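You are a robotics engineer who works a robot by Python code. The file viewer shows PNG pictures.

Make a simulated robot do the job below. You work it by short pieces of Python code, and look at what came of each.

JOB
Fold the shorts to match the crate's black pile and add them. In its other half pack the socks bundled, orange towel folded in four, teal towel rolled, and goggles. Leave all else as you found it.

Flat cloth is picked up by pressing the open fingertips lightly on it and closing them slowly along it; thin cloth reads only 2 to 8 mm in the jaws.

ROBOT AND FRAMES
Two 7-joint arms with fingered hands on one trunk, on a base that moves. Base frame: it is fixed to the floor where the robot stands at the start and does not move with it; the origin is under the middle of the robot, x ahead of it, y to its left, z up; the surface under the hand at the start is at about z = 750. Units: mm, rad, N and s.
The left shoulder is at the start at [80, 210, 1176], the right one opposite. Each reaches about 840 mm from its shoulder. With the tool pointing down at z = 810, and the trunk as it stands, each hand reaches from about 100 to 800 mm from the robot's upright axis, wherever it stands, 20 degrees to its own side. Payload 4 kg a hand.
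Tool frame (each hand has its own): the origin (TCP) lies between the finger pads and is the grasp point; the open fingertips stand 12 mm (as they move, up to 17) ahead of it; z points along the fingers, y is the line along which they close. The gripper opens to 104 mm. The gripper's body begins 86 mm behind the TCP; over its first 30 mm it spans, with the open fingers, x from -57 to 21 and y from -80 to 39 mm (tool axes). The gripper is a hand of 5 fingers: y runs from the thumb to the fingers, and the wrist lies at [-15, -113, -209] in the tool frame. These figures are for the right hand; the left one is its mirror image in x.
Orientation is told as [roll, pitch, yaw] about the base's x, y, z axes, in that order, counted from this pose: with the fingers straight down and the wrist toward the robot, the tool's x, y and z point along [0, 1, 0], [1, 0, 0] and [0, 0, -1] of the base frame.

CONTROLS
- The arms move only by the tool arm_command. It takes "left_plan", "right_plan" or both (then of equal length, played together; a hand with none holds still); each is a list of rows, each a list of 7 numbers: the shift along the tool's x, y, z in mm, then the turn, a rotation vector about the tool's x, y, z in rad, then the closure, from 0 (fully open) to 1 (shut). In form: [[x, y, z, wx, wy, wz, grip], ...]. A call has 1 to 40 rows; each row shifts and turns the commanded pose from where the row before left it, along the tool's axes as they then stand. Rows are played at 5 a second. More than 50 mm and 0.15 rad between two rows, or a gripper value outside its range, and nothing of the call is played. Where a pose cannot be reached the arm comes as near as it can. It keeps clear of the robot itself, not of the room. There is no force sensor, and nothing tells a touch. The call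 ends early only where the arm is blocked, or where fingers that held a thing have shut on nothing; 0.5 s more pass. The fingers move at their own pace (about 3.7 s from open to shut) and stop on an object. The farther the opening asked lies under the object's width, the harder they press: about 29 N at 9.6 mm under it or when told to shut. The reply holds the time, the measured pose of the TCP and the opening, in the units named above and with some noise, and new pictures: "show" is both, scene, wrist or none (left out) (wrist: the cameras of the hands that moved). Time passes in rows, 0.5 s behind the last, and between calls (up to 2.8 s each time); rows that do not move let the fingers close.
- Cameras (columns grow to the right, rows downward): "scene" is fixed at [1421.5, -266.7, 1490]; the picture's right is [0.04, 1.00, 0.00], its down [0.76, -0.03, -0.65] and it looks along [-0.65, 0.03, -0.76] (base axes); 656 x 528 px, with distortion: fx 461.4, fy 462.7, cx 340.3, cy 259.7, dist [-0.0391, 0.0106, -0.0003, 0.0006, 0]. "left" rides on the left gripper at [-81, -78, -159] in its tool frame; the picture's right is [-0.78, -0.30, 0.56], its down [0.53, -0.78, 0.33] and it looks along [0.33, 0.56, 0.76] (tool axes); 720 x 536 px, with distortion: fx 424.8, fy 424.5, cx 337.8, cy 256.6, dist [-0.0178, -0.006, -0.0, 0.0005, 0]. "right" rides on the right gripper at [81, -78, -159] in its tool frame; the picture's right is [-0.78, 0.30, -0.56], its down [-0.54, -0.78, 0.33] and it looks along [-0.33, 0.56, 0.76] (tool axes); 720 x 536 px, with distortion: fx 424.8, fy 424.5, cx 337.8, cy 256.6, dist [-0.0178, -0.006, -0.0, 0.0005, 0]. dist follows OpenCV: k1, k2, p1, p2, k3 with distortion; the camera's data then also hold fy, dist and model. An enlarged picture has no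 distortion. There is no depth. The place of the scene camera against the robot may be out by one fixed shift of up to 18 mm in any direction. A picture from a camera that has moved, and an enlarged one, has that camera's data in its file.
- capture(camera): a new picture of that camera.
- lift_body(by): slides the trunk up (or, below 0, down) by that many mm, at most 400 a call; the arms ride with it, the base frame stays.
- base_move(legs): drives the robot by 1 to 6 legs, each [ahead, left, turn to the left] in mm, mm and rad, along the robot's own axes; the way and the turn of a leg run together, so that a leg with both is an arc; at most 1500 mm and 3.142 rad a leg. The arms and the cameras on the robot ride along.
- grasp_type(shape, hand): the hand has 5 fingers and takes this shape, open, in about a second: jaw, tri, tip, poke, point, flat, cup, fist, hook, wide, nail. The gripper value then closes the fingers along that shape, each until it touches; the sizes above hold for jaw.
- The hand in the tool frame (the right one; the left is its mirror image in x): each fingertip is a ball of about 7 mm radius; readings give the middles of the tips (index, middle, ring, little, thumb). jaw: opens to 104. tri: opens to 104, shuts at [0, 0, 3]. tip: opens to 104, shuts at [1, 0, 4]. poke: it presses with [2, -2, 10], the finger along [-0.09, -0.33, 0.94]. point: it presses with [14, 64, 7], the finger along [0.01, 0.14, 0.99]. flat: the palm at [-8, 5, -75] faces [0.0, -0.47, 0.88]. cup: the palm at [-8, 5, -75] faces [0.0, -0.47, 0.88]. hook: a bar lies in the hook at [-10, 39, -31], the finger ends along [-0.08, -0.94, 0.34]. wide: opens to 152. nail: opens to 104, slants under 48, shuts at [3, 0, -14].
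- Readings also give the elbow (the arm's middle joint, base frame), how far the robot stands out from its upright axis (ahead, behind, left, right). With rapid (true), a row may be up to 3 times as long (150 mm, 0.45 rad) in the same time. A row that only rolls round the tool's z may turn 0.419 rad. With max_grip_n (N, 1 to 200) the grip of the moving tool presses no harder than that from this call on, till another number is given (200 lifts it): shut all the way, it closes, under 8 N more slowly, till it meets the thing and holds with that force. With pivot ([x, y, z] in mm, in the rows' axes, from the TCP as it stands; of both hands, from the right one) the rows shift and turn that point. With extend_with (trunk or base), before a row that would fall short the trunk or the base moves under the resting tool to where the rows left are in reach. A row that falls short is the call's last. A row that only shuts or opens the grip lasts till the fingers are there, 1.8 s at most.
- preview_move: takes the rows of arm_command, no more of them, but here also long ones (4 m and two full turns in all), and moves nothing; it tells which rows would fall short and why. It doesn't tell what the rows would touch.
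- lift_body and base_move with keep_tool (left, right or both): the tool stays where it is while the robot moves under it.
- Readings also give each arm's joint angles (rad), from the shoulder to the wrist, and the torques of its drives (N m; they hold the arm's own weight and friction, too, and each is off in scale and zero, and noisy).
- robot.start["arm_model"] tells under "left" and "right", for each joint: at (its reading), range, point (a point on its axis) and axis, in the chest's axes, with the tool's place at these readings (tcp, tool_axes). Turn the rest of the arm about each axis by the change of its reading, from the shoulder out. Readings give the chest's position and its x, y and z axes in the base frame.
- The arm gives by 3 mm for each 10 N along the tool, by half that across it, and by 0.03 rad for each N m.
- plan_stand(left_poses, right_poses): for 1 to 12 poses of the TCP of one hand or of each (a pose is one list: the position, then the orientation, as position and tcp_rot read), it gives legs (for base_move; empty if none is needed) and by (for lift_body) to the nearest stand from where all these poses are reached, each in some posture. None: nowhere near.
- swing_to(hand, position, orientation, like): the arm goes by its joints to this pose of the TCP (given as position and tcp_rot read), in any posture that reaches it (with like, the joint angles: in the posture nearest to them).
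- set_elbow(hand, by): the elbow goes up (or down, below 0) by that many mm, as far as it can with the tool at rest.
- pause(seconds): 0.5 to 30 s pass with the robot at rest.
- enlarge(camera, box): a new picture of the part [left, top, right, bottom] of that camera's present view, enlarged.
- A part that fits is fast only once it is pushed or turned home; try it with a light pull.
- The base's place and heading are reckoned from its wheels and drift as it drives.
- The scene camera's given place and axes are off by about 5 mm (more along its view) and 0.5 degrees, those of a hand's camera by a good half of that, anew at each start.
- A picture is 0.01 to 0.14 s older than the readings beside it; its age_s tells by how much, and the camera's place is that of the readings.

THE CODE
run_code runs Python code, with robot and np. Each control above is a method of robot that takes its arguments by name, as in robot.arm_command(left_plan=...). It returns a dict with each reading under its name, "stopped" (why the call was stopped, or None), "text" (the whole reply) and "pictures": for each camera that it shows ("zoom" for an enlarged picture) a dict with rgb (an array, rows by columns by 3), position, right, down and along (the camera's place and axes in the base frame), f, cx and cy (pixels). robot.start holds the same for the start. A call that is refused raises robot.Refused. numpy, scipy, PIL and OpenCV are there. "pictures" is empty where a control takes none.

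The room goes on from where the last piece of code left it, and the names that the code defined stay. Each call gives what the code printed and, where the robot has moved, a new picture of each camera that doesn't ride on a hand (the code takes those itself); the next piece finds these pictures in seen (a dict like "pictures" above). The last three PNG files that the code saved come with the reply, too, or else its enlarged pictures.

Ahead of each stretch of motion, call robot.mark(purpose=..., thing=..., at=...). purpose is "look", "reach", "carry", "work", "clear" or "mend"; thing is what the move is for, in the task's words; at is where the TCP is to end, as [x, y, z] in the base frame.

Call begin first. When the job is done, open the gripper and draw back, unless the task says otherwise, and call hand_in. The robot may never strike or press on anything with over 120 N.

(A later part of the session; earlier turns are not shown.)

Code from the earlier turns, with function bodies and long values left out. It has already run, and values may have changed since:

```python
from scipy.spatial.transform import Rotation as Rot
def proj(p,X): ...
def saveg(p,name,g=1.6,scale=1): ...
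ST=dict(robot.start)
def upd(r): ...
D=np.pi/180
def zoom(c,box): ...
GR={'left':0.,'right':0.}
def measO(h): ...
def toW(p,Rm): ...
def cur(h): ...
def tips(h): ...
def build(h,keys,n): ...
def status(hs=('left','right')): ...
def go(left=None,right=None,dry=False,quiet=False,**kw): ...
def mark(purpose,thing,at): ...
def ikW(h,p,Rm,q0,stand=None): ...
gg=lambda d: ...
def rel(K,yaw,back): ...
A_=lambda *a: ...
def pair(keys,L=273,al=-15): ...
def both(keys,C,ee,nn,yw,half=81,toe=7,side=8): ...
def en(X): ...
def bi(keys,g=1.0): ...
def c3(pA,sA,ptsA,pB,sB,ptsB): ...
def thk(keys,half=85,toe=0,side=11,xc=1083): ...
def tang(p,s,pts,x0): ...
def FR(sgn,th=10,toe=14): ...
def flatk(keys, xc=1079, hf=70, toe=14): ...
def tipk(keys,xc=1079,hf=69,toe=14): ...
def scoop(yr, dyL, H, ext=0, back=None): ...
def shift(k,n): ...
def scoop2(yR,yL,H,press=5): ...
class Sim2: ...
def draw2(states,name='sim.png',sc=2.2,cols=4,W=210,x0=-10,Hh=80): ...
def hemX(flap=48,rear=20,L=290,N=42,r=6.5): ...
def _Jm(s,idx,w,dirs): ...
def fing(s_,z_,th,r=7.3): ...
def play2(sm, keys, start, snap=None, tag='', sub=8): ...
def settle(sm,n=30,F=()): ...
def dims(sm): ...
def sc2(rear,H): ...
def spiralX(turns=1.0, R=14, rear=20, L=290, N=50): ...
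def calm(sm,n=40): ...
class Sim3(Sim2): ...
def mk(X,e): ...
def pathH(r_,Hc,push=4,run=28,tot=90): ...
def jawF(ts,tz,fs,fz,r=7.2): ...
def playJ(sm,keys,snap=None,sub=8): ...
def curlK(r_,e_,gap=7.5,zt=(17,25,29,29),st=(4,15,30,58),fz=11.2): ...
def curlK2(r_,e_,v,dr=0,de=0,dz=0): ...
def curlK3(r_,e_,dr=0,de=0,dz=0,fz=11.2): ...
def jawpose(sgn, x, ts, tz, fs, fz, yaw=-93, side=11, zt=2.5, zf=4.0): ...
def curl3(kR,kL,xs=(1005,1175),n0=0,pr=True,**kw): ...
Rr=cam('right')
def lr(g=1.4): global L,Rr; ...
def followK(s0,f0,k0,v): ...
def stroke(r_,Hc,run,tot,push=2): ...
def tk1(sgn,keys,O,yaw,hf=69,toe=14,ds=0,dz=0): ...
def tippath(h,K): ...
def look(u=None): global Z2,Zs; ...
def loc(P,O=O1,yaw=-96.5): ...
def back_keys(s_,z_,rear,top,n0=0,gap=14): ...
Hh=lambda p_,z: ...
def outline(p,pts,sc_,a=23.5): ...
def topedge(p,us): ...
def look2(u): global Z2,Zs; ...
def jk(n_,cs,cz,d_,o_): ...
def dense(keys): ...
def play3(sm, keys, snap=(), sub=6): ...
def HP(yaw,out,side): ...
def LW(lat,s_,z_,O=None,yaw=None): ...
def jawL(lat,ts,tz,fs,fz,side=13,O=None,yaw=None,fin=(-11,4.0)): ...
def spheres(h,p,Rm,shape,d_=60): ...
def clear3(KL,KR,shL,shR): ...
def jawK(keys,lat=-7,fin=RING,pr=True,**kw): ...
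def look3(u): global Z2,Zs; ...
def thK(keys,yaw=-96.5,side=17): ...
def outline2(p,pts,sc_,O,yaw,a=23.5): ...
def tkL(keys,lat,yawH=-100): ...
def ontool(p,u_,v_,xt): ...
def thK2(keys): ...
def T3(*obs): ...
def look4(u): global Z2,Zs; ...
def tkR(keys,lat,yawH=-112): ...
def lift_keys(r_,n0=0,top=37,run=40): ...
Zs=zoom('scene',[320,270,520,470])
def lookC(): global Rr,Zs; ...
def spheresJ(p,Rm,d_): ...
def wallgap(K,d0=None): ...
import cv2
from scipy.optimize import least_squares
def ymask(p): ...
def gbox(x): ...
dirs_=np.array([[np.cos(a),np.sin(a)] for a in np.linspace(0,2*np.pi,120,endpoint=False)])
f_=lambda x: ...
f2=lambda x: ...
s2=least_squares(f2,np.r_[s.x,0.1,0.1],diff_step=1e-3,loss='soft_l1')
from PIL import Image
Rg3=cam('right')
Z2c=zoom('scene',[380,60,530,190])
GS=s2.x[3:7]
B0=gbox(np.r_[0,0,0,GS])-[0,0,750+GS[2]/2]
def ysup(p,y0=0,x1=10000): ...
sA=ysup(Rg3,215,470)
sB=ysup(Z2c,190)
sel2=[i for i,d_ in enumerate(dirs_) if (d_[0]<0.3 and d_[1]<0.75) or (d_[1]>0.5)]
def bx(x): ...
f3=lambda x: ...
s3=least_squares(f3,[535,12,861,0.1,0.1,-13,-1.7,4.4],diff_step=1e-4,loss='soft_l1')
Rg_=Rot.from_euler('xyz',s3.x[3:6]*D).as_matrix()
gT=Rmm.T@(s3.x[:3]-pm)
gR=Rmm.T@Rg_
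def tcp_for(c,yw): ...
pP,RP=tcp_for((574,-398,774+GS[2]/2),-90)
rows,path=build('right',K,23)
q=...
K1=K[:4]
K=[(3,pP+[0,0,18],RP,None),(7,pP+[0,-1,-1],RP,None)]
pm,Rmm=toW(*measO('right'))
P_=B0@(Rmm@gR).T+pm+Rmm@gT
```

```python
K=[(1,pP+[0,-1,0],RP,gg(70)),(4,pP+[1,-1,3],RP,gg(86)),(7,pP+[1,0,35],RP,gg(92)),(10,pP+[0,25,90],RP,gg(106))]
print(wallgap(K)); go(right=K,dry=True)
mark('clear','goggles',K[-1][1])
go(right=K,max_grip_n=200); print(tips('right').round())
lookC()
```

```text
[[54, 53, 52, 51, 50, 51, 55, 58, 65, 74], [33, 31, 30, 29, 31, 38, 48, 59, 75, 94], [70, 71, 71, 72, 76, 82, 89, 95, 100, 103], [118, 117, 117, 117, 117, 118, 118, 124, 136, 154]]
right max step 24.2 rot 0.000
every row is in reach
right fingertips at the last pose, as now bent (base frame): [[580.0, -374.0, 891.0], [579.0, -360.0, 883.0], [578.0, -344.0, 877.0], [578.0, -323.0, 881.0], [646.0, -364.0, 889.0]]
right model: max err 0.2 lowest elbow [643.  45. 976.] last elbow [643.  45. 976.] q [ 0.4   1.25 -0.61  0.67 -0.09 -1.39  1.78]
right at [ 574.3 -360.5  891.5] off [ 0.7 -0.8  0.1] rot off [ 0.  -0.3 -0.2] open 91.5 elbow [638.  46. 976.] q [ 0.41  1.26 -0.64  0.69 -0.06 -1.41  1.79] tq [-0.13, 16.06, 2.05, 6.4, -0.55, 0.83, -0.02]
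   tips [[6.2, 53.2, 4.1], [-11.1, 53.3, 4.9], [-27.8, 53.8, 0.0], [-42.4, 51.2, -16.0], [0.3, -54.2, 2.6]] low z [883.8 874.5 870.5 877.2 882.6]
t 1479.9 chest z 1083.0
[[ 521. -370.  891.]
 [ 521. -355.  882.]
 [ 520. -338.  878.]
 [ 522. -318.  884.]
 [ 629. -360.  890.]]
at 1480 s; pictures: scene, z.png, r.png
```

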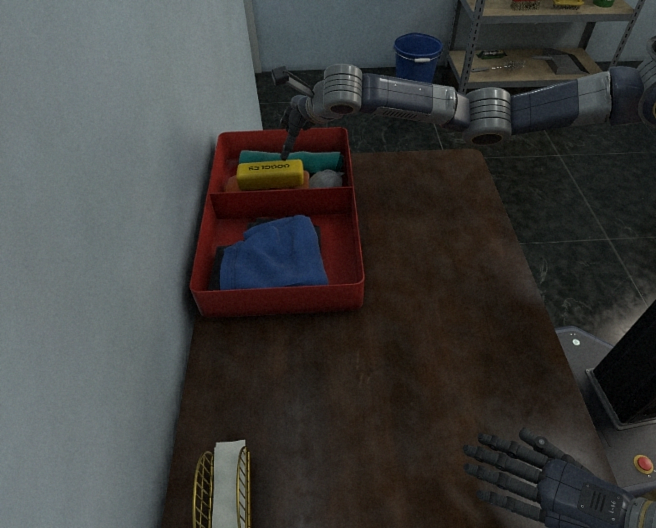

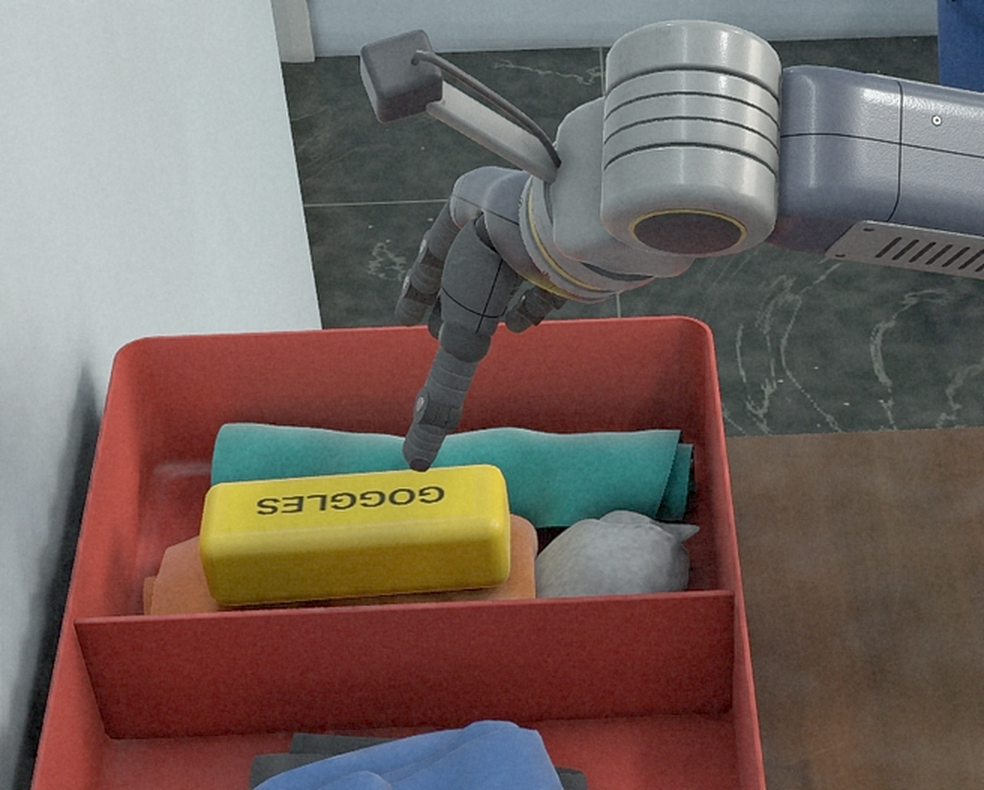

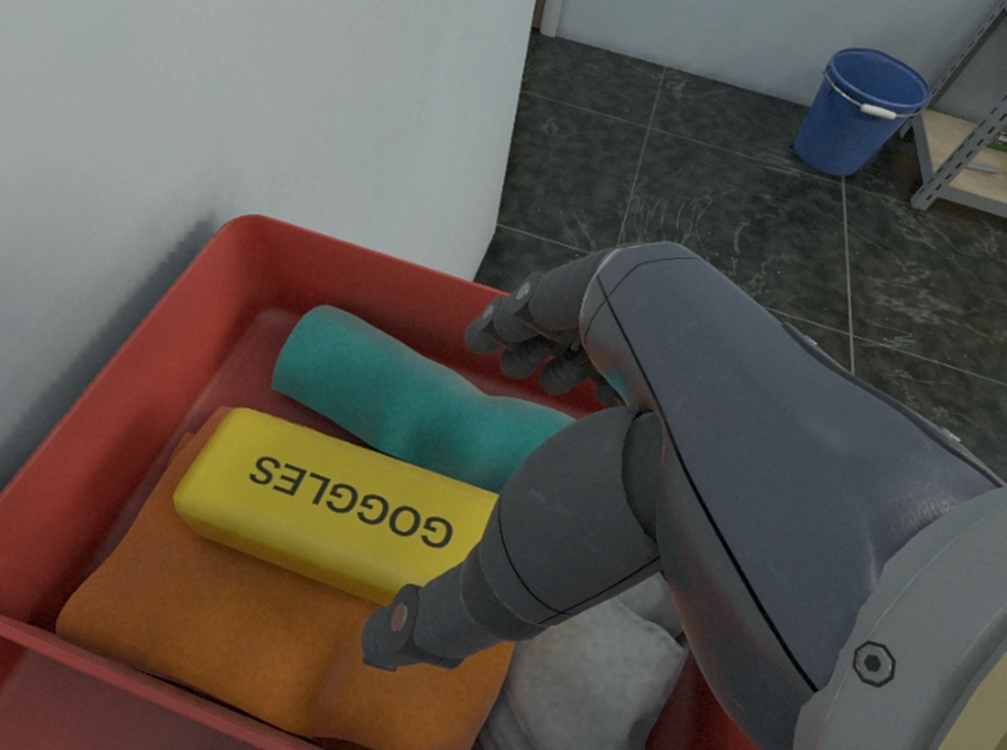

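```python
sB=ysup(Zs,290); sA=ysup(Rr,280,400)
selA=[i for i,d_ in enumerate(dirs_) if (d_[0]<0.25 and d_[1]<0.7)]
f4=lambda x:np.r_[((proj(Zs,bx(x)+[-1,4,0])@dirs_.T).max(0)-sB)/3,((proj(Rr,bx(x))@dirs_.T).max(0)-sA)[selA]]
s4=least_squares(f4,[575,-400,798,0.1,0.1,-90],diff_step=1e-4,loss='soft_l1'); print(s4.x.round(1),np.abs(s4.fun).max().round(1),bx(s4.x).min(0).round(),bx(s4.x).max(0).round())
K=[(4,A_(585,-250,915),HP(-150,2,25),0.0),(11,A_(600,-130,920),HP(-104,8,14),0.0)]
rows,path=build('right',K,11); q=np.array(ST['right_joint angles'])
for p_,R_ in path[::2]:
    q,e,E=ikW('right',p_,R_,q); print(p_.round(),round(e,1),q.round(2),E.round())
go(right=K,dry=True)
```

```text
[ 567.5 -401.3  799.5   39.1   -6.7  -81.1] 5.7 [ 527. -479.  762.] [ 608. -324.  837.]
[ 577. -329.  899.] 0.0 [ 0.52  1.16 -0.65  0.96 -0.03 -1.47  1.64] [616.  68. 949.]
[ 582. -273.  912.] 0.0 [ 0.69  1.03 -0.66  1.33  0.09 -1.55  1.36] [587. 108. 916.]
[ 587. -229.  916.] 0.0 [ 0.83  0.94 -0.67  1.55  0.23 -1.57  1.11] [570. 141. 895.]
[ 592. -189.  918.] 0.2 [ 0.95  0.88 -0.68  1.71  0.37 -1.57  0.86] [559. 171. 880.]
[ 596. -156.  920.] 0.2 [ 1.06  0.84 -0.68  1.8   0.54 -1.57  0.61] [551. 195. 872.]
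[ 600. -130.  920.] 0.2 [ 1.15  0.83 -0.67  1.84  0.72 -1.58  0.37] [544. 212. 870.]
right max step 31.7 rot 0.123
every row is in reach
right fingertips at the last pose, as now bent (base frame): [[626.0, -187.0, 925.0], [610.0, -184.0, 921.0], [592.0, -182.0, 921.0], [576.0, -173.0, 933.0], [643.0, -83.0, 910.0]]
right model: max err 0.0 lowest elbow [544. 212. 870.] last elbow [544. 212. 870.] q [ 1.15  0.83 -0.67  1.84  0.71 -1.58  0.37]
at 1480 s; pictures: scene
```

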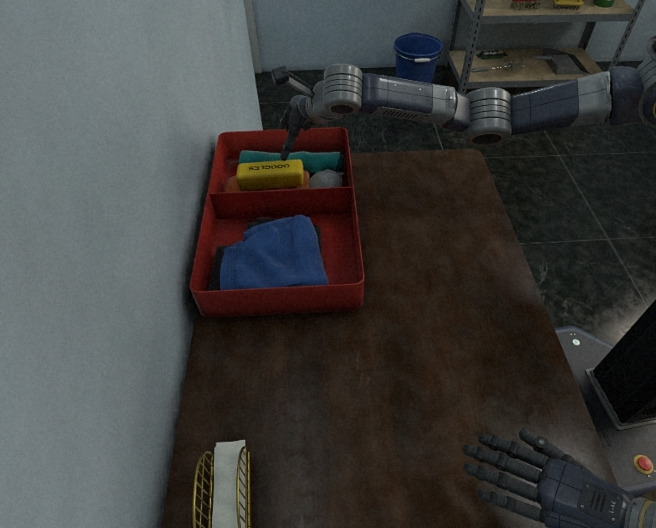

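```python
K=[(4,A_(588,-255,930),HP(-150,2,26),0.0),(11,A_(610,-130,955),HP(-102,4,22),0.0)]
go(right=K,dry=True)
mark('clear','goggles',K[-1][1])
go(right=K)
lookC()
```

```text
right max step 31.2 rot 0.122
every row is in reach
right fingertips at the last pose, as now bent (base frame): [[637.0, -188.0, 958.0], [622.0, -185.0, 951.0], [605.0, -183.0, 949.0], [587.0, -176.0, 958.0], [651.0, -82.0, 949.0]]
right model: max err 0.3 lowest elbow [541. 181. 890.] last elbow [537. 187. 890.] q [ 1.08  0.93 -0.53  1.75  0.88 -1.69  0.4 ]
right at [ 611.3 -131.1  955.9] off [ 1.3 -1.1  0.9] rot off [-0.  -0.1 -0.3] open 98.9 elbow [538. 185. 889.] q [ 1.07  0.92 -0.52  1.76  0.87 -1.7   0.41] tq [0.27, 11.11, 3.36, 4.41, 0.08, 1.35, 0.02]
   tips [[6.1, 58.0, 3.0], [-11.3, 59.0, 3.5], [-27.6, 60.1, 0.3], [-42.6, 56.7, -19.0], [0.3, -58.6, 1.8]] low z [952.5 945.5 942.5 954.4 943.3]
t 1482.5 chest z 1083.8
at 1482 s; pictures: scene, z.png, r.png
```

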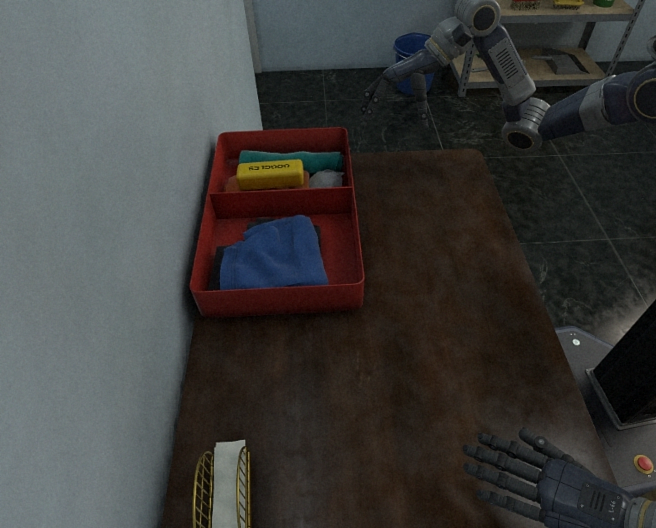

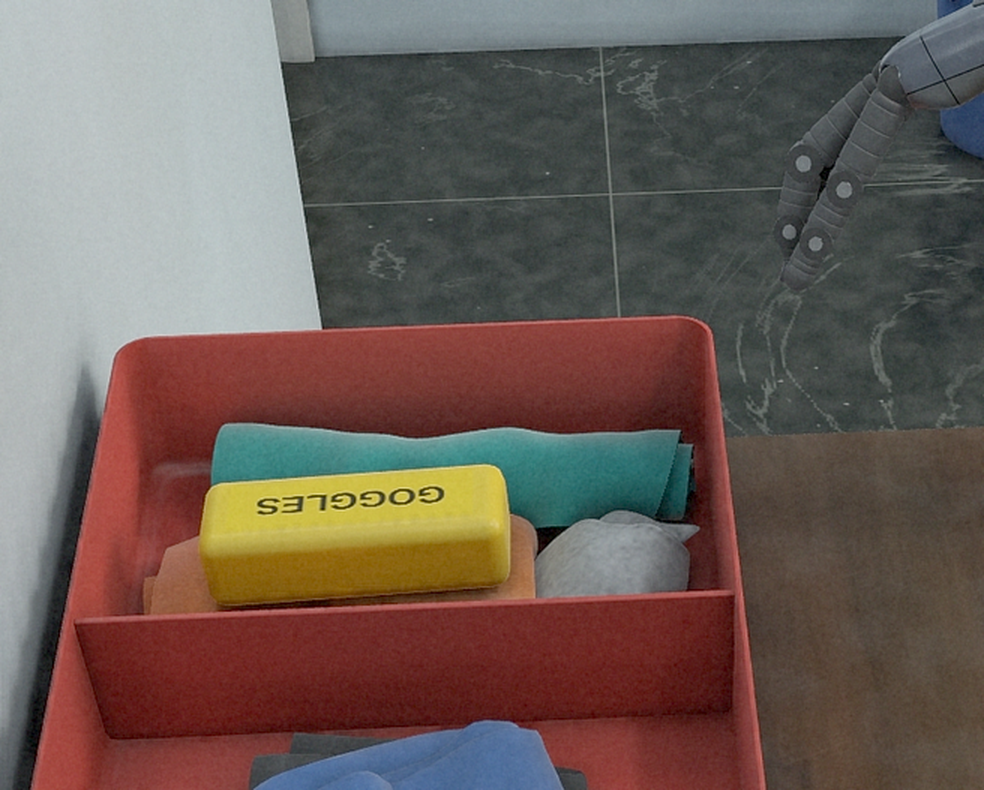

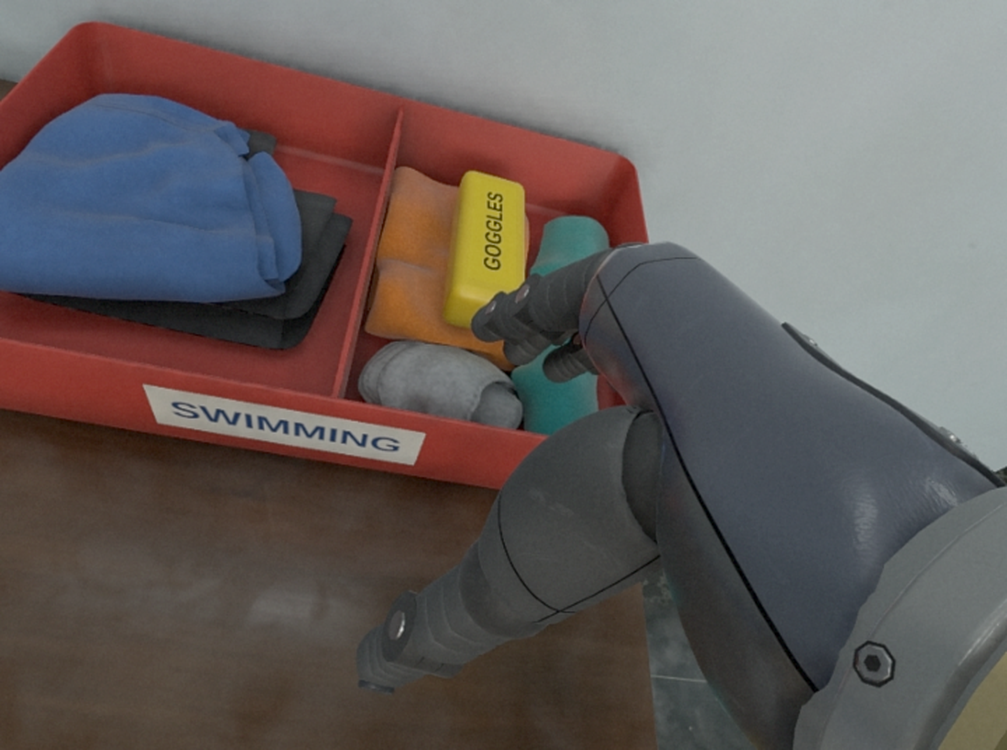

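```python
Za=zoom('right',[230,60,470,330]); saveg(Za,'a.png',1.4,1.5)
Zb=zoom('right',[0,10,290,290]); saveg(Zb,'b.png',1.6,1.4)
sA=ysup(Rr,100,400); selA=[i for i,d_ in enumerate(dirs_) if not (d_[0]>-0.05 and d_[1]>0.1)]
sB=ysup(Zs,290)
f4=lambda x:np.r_[((proj(Zs,bx(x)+[-1,4,0])@dirs_.T).max(0)-sB)/3,((proj(Rr,bx(x))@dirs_.T).max(0)-sA)[selA]]
s4=least_squares(f4,[575,-400,798,0.1,0.1,-90],diff_step=1e-4,loss='soft_l1'); print(s4.x.round(1),np.abs(s4.fun).max().round(1),bx(s4.x).min(0).round(),bx(s4.x).max(0).round())
S0=robot.start['pictures']['scene']['rgb']; S1=robot.capture(camera='scene')['pictures']['scene']['rgb']
Image.fromarray((255*(np.hstack([S0,S1])/255.)**(1/1.5)).astype(np.uint8)).save('c.png')
```

```text
[ 575.6 -403.1  812.3    4.9   14.   -88.4] 12.3 [ 545. -479.  775.] [ 606. -327.  850.]
at 1482 s; pictures: a.png, b.png, c.png
```

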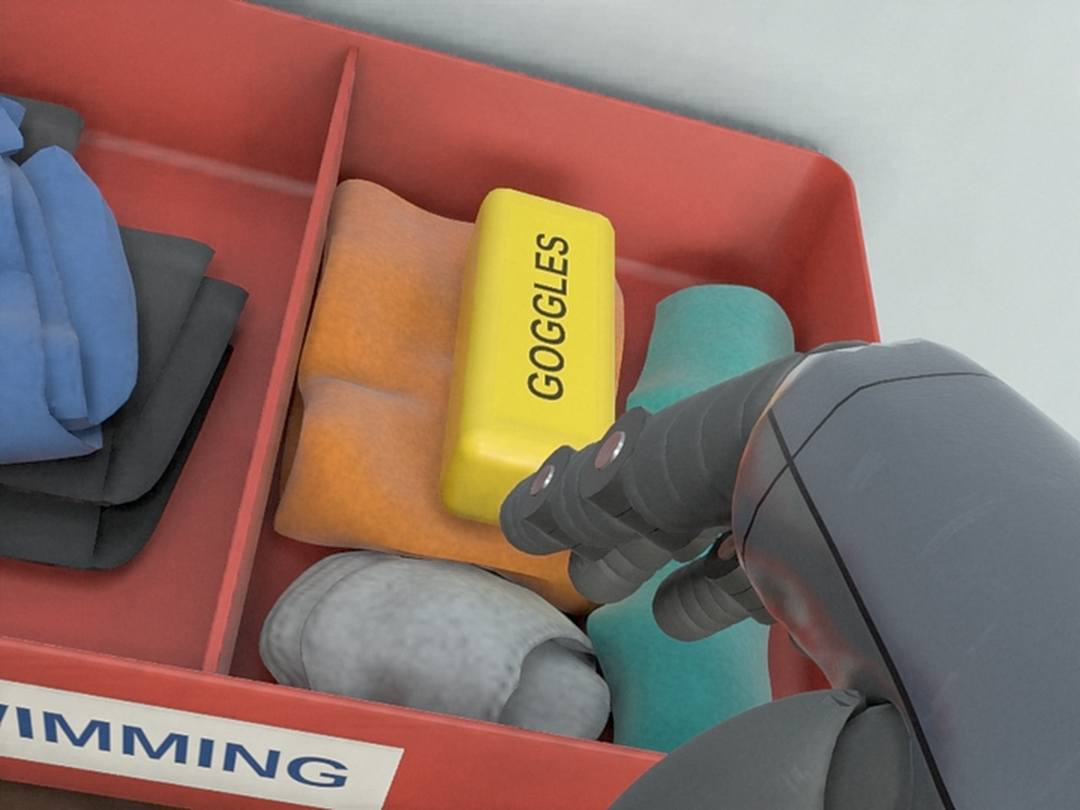

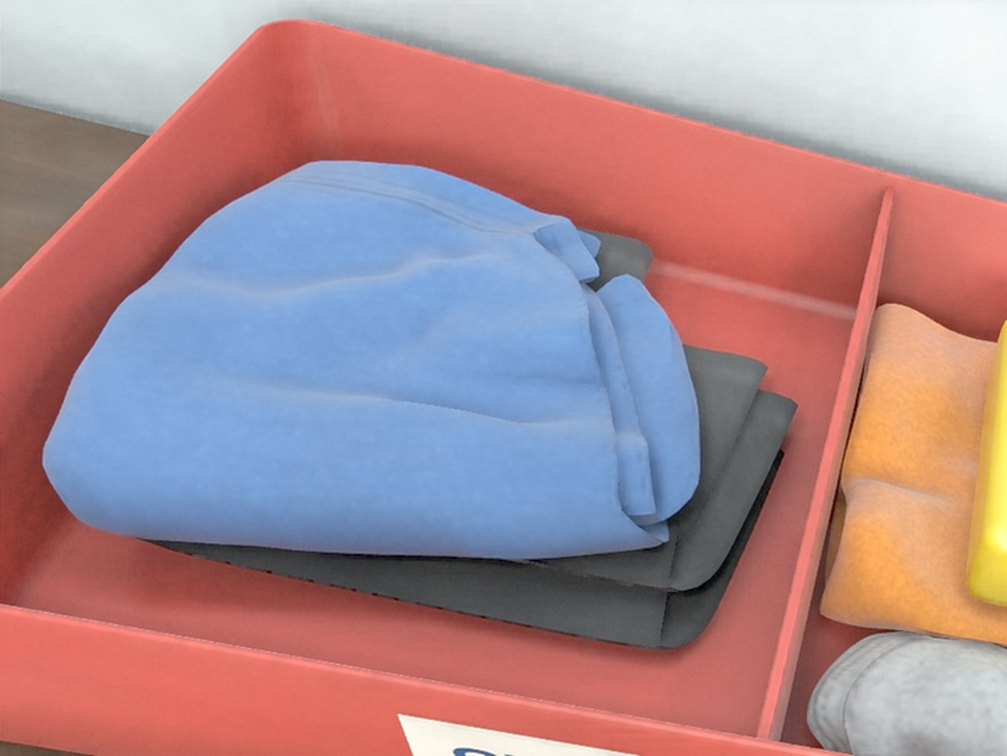

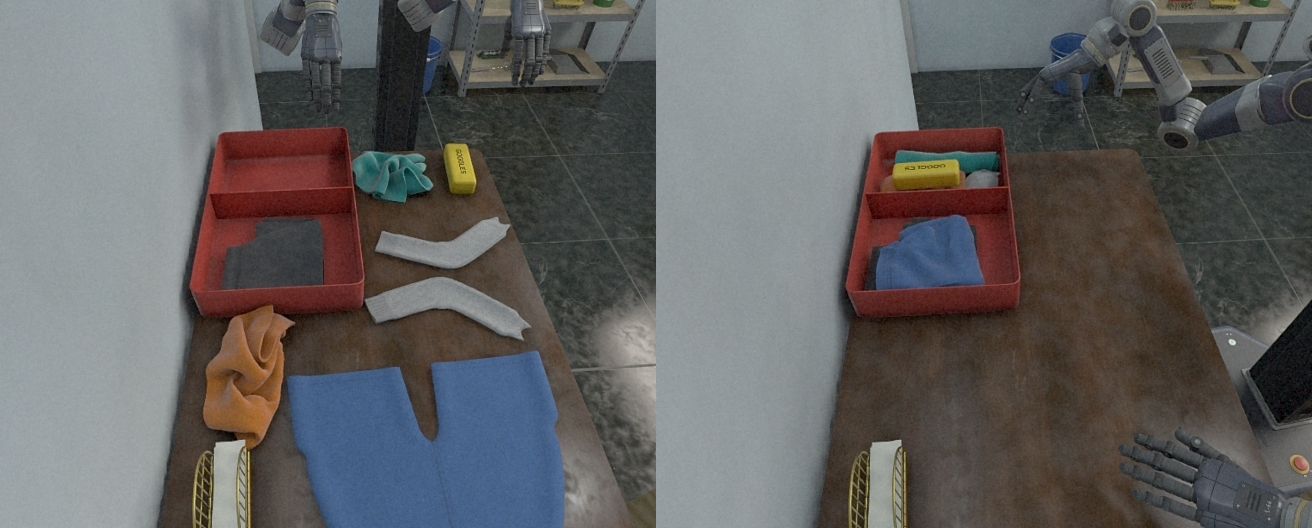

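```python
print('G',T3((Zs,1.5,432,494),(Za,1.5,546,387)),'S',T3((Zs,1.5,268,507),(Za,1.5,553,243)))
status()
```

```text
G (array([ 578., -360.,  825.]), array([1.3, 1.3])) S (array([ 579., -440.,  821.]), array([1.6, 1.6]))
left at [1268.3   -9.4  811.1] off [ 0.3  0.6 -0.9] rot off [ 0.1 -0.1 -0.2] open 0.0 elbow [1441.  366. 1138.] q [ 1.4   1.72 -2.09  1.74 -0.36  0.4   1.8 ] tq [0.31, 9.49, 5.24, 0.53, 0.34, -0.22, 0.01]
   tips [[-12.6, 95.6, -25.1], [11.1, 106.3, -19.9], [33.3, 97.7, -24.1], [55.5, 75.1, -36.5], [-40.3, 55.0, -46.7]] low z [854.  850.5 851.1 855.9 865.7]
right at [ 611.3 -131.1  955.9] off [ 1.3 -1.1  0.9] rot off [-0.  -0.1 -0.3] open 98.9 elbow [538. 185. 889.] q [ 1.07  0.92 -0.52  1.76  0.87 -1.7   0.41] tq [0.27, 11.11, 3.36, 4.41, 0.08, 1.35, 0.02]
   tips [[6.1, 58.0, 3.0], [-11.3, 59.0, 3.5], [-27.6, 60.1, 0.3], [-42.6, 56.7, -19.0], [0.3, -58.6, 1.8]] low z [952.5 945.5 942.5 954.4 943.3]
t 1482.5 chest z 1083.8
at 1482 s; pictures: none, as the robot has not moved
```

```python
pl,Rl_=cur('left'); print((pl+np.array([[-6,59,3],[11,59,4],[28,60,0],[43,57,-19],[0,-60,2]])@Rl_.T).round())
assert (pl+np.array([[0,-60,2]])@Rl_.T)[0,2]>775
mark('clear','hands',pl)
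upd(robot.grasp_type(shape='jaw',hand='left')); GR['left']=0
status(); lookC()
```

```text
[[1232.  -55.  825.]
 [1246.  -65.  823.]
 [1260.  -74.  826.]
 [1278.  -76.  843.]
 [1299.   38.  794.]]
left at [1268.4   -9.5  811. ] off [ 0.4  0.5 -1. ] rot off [ 0.1 -0.1 -0.2] open 97.3 elbow [1441.  366. 1138.] q [ 1.4   1.72 -2.09  1.74 -0.36  0.4   1.8 ] tq [0.44, 9.26, 5.08, 0.67, 0.31, -0.16, -0.01]
   tips [[-5.8, 61.9, 1.7], [10.8, 62.6, 4.0], [26.8, 65.4, -1.4], [45.2, 61.0, -21.0], [-9.2, -52.7, 4.0]] low z [818.9 816.  821.  837.8 786.8]
right at [ 611.5 -131.   956. ] off [ 1.5 -1.   1. ] rot off [ 0.1 -0.1 -0.4] open 98.9 elbow [538. 185. 889.] q [ 1.07  0.92 -0.52  1.76  0.87 -1.7   0.41] tq [0.2, 10.87, 3.48, 3.91, 0.1, 1.48, -0.02]
   tips [[6.1, 58.0, 3.0], [-11.3, 59.0, 3.5], [-27.6, 60.1, 0.3], [-42.6, 56.7, -19.0], [0.3, -58.6, 1.8]] low z [952.5 945.5 942.4 954.4 943.5]
t 1483.4 chest z 1083.8
at 1484 s; pictures: scene, z.png, r.png
```

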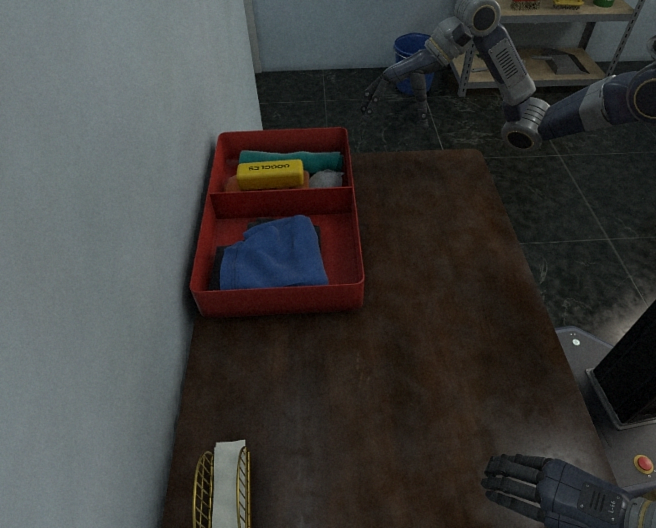

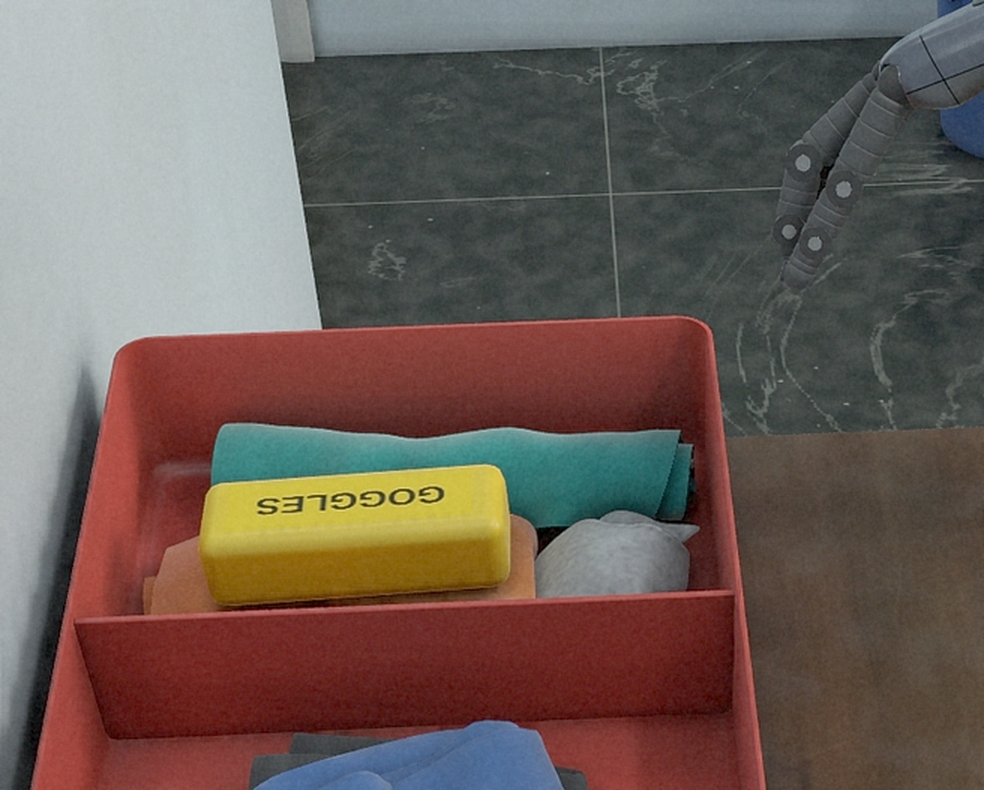

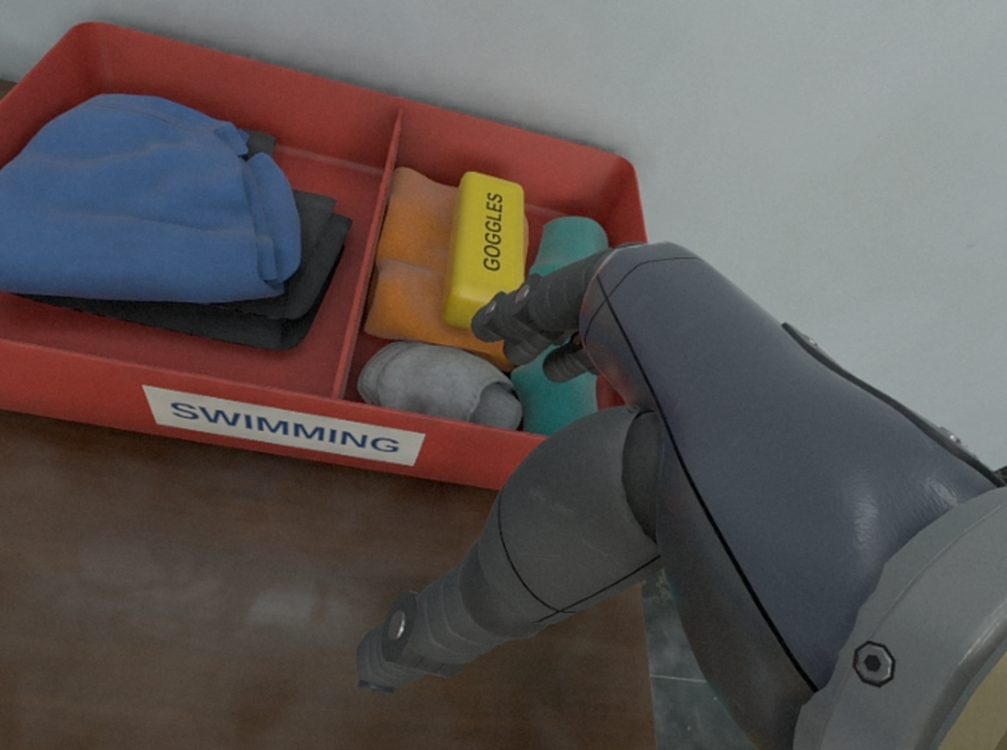

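Request:
hand_in()

```text
Handed in.
```

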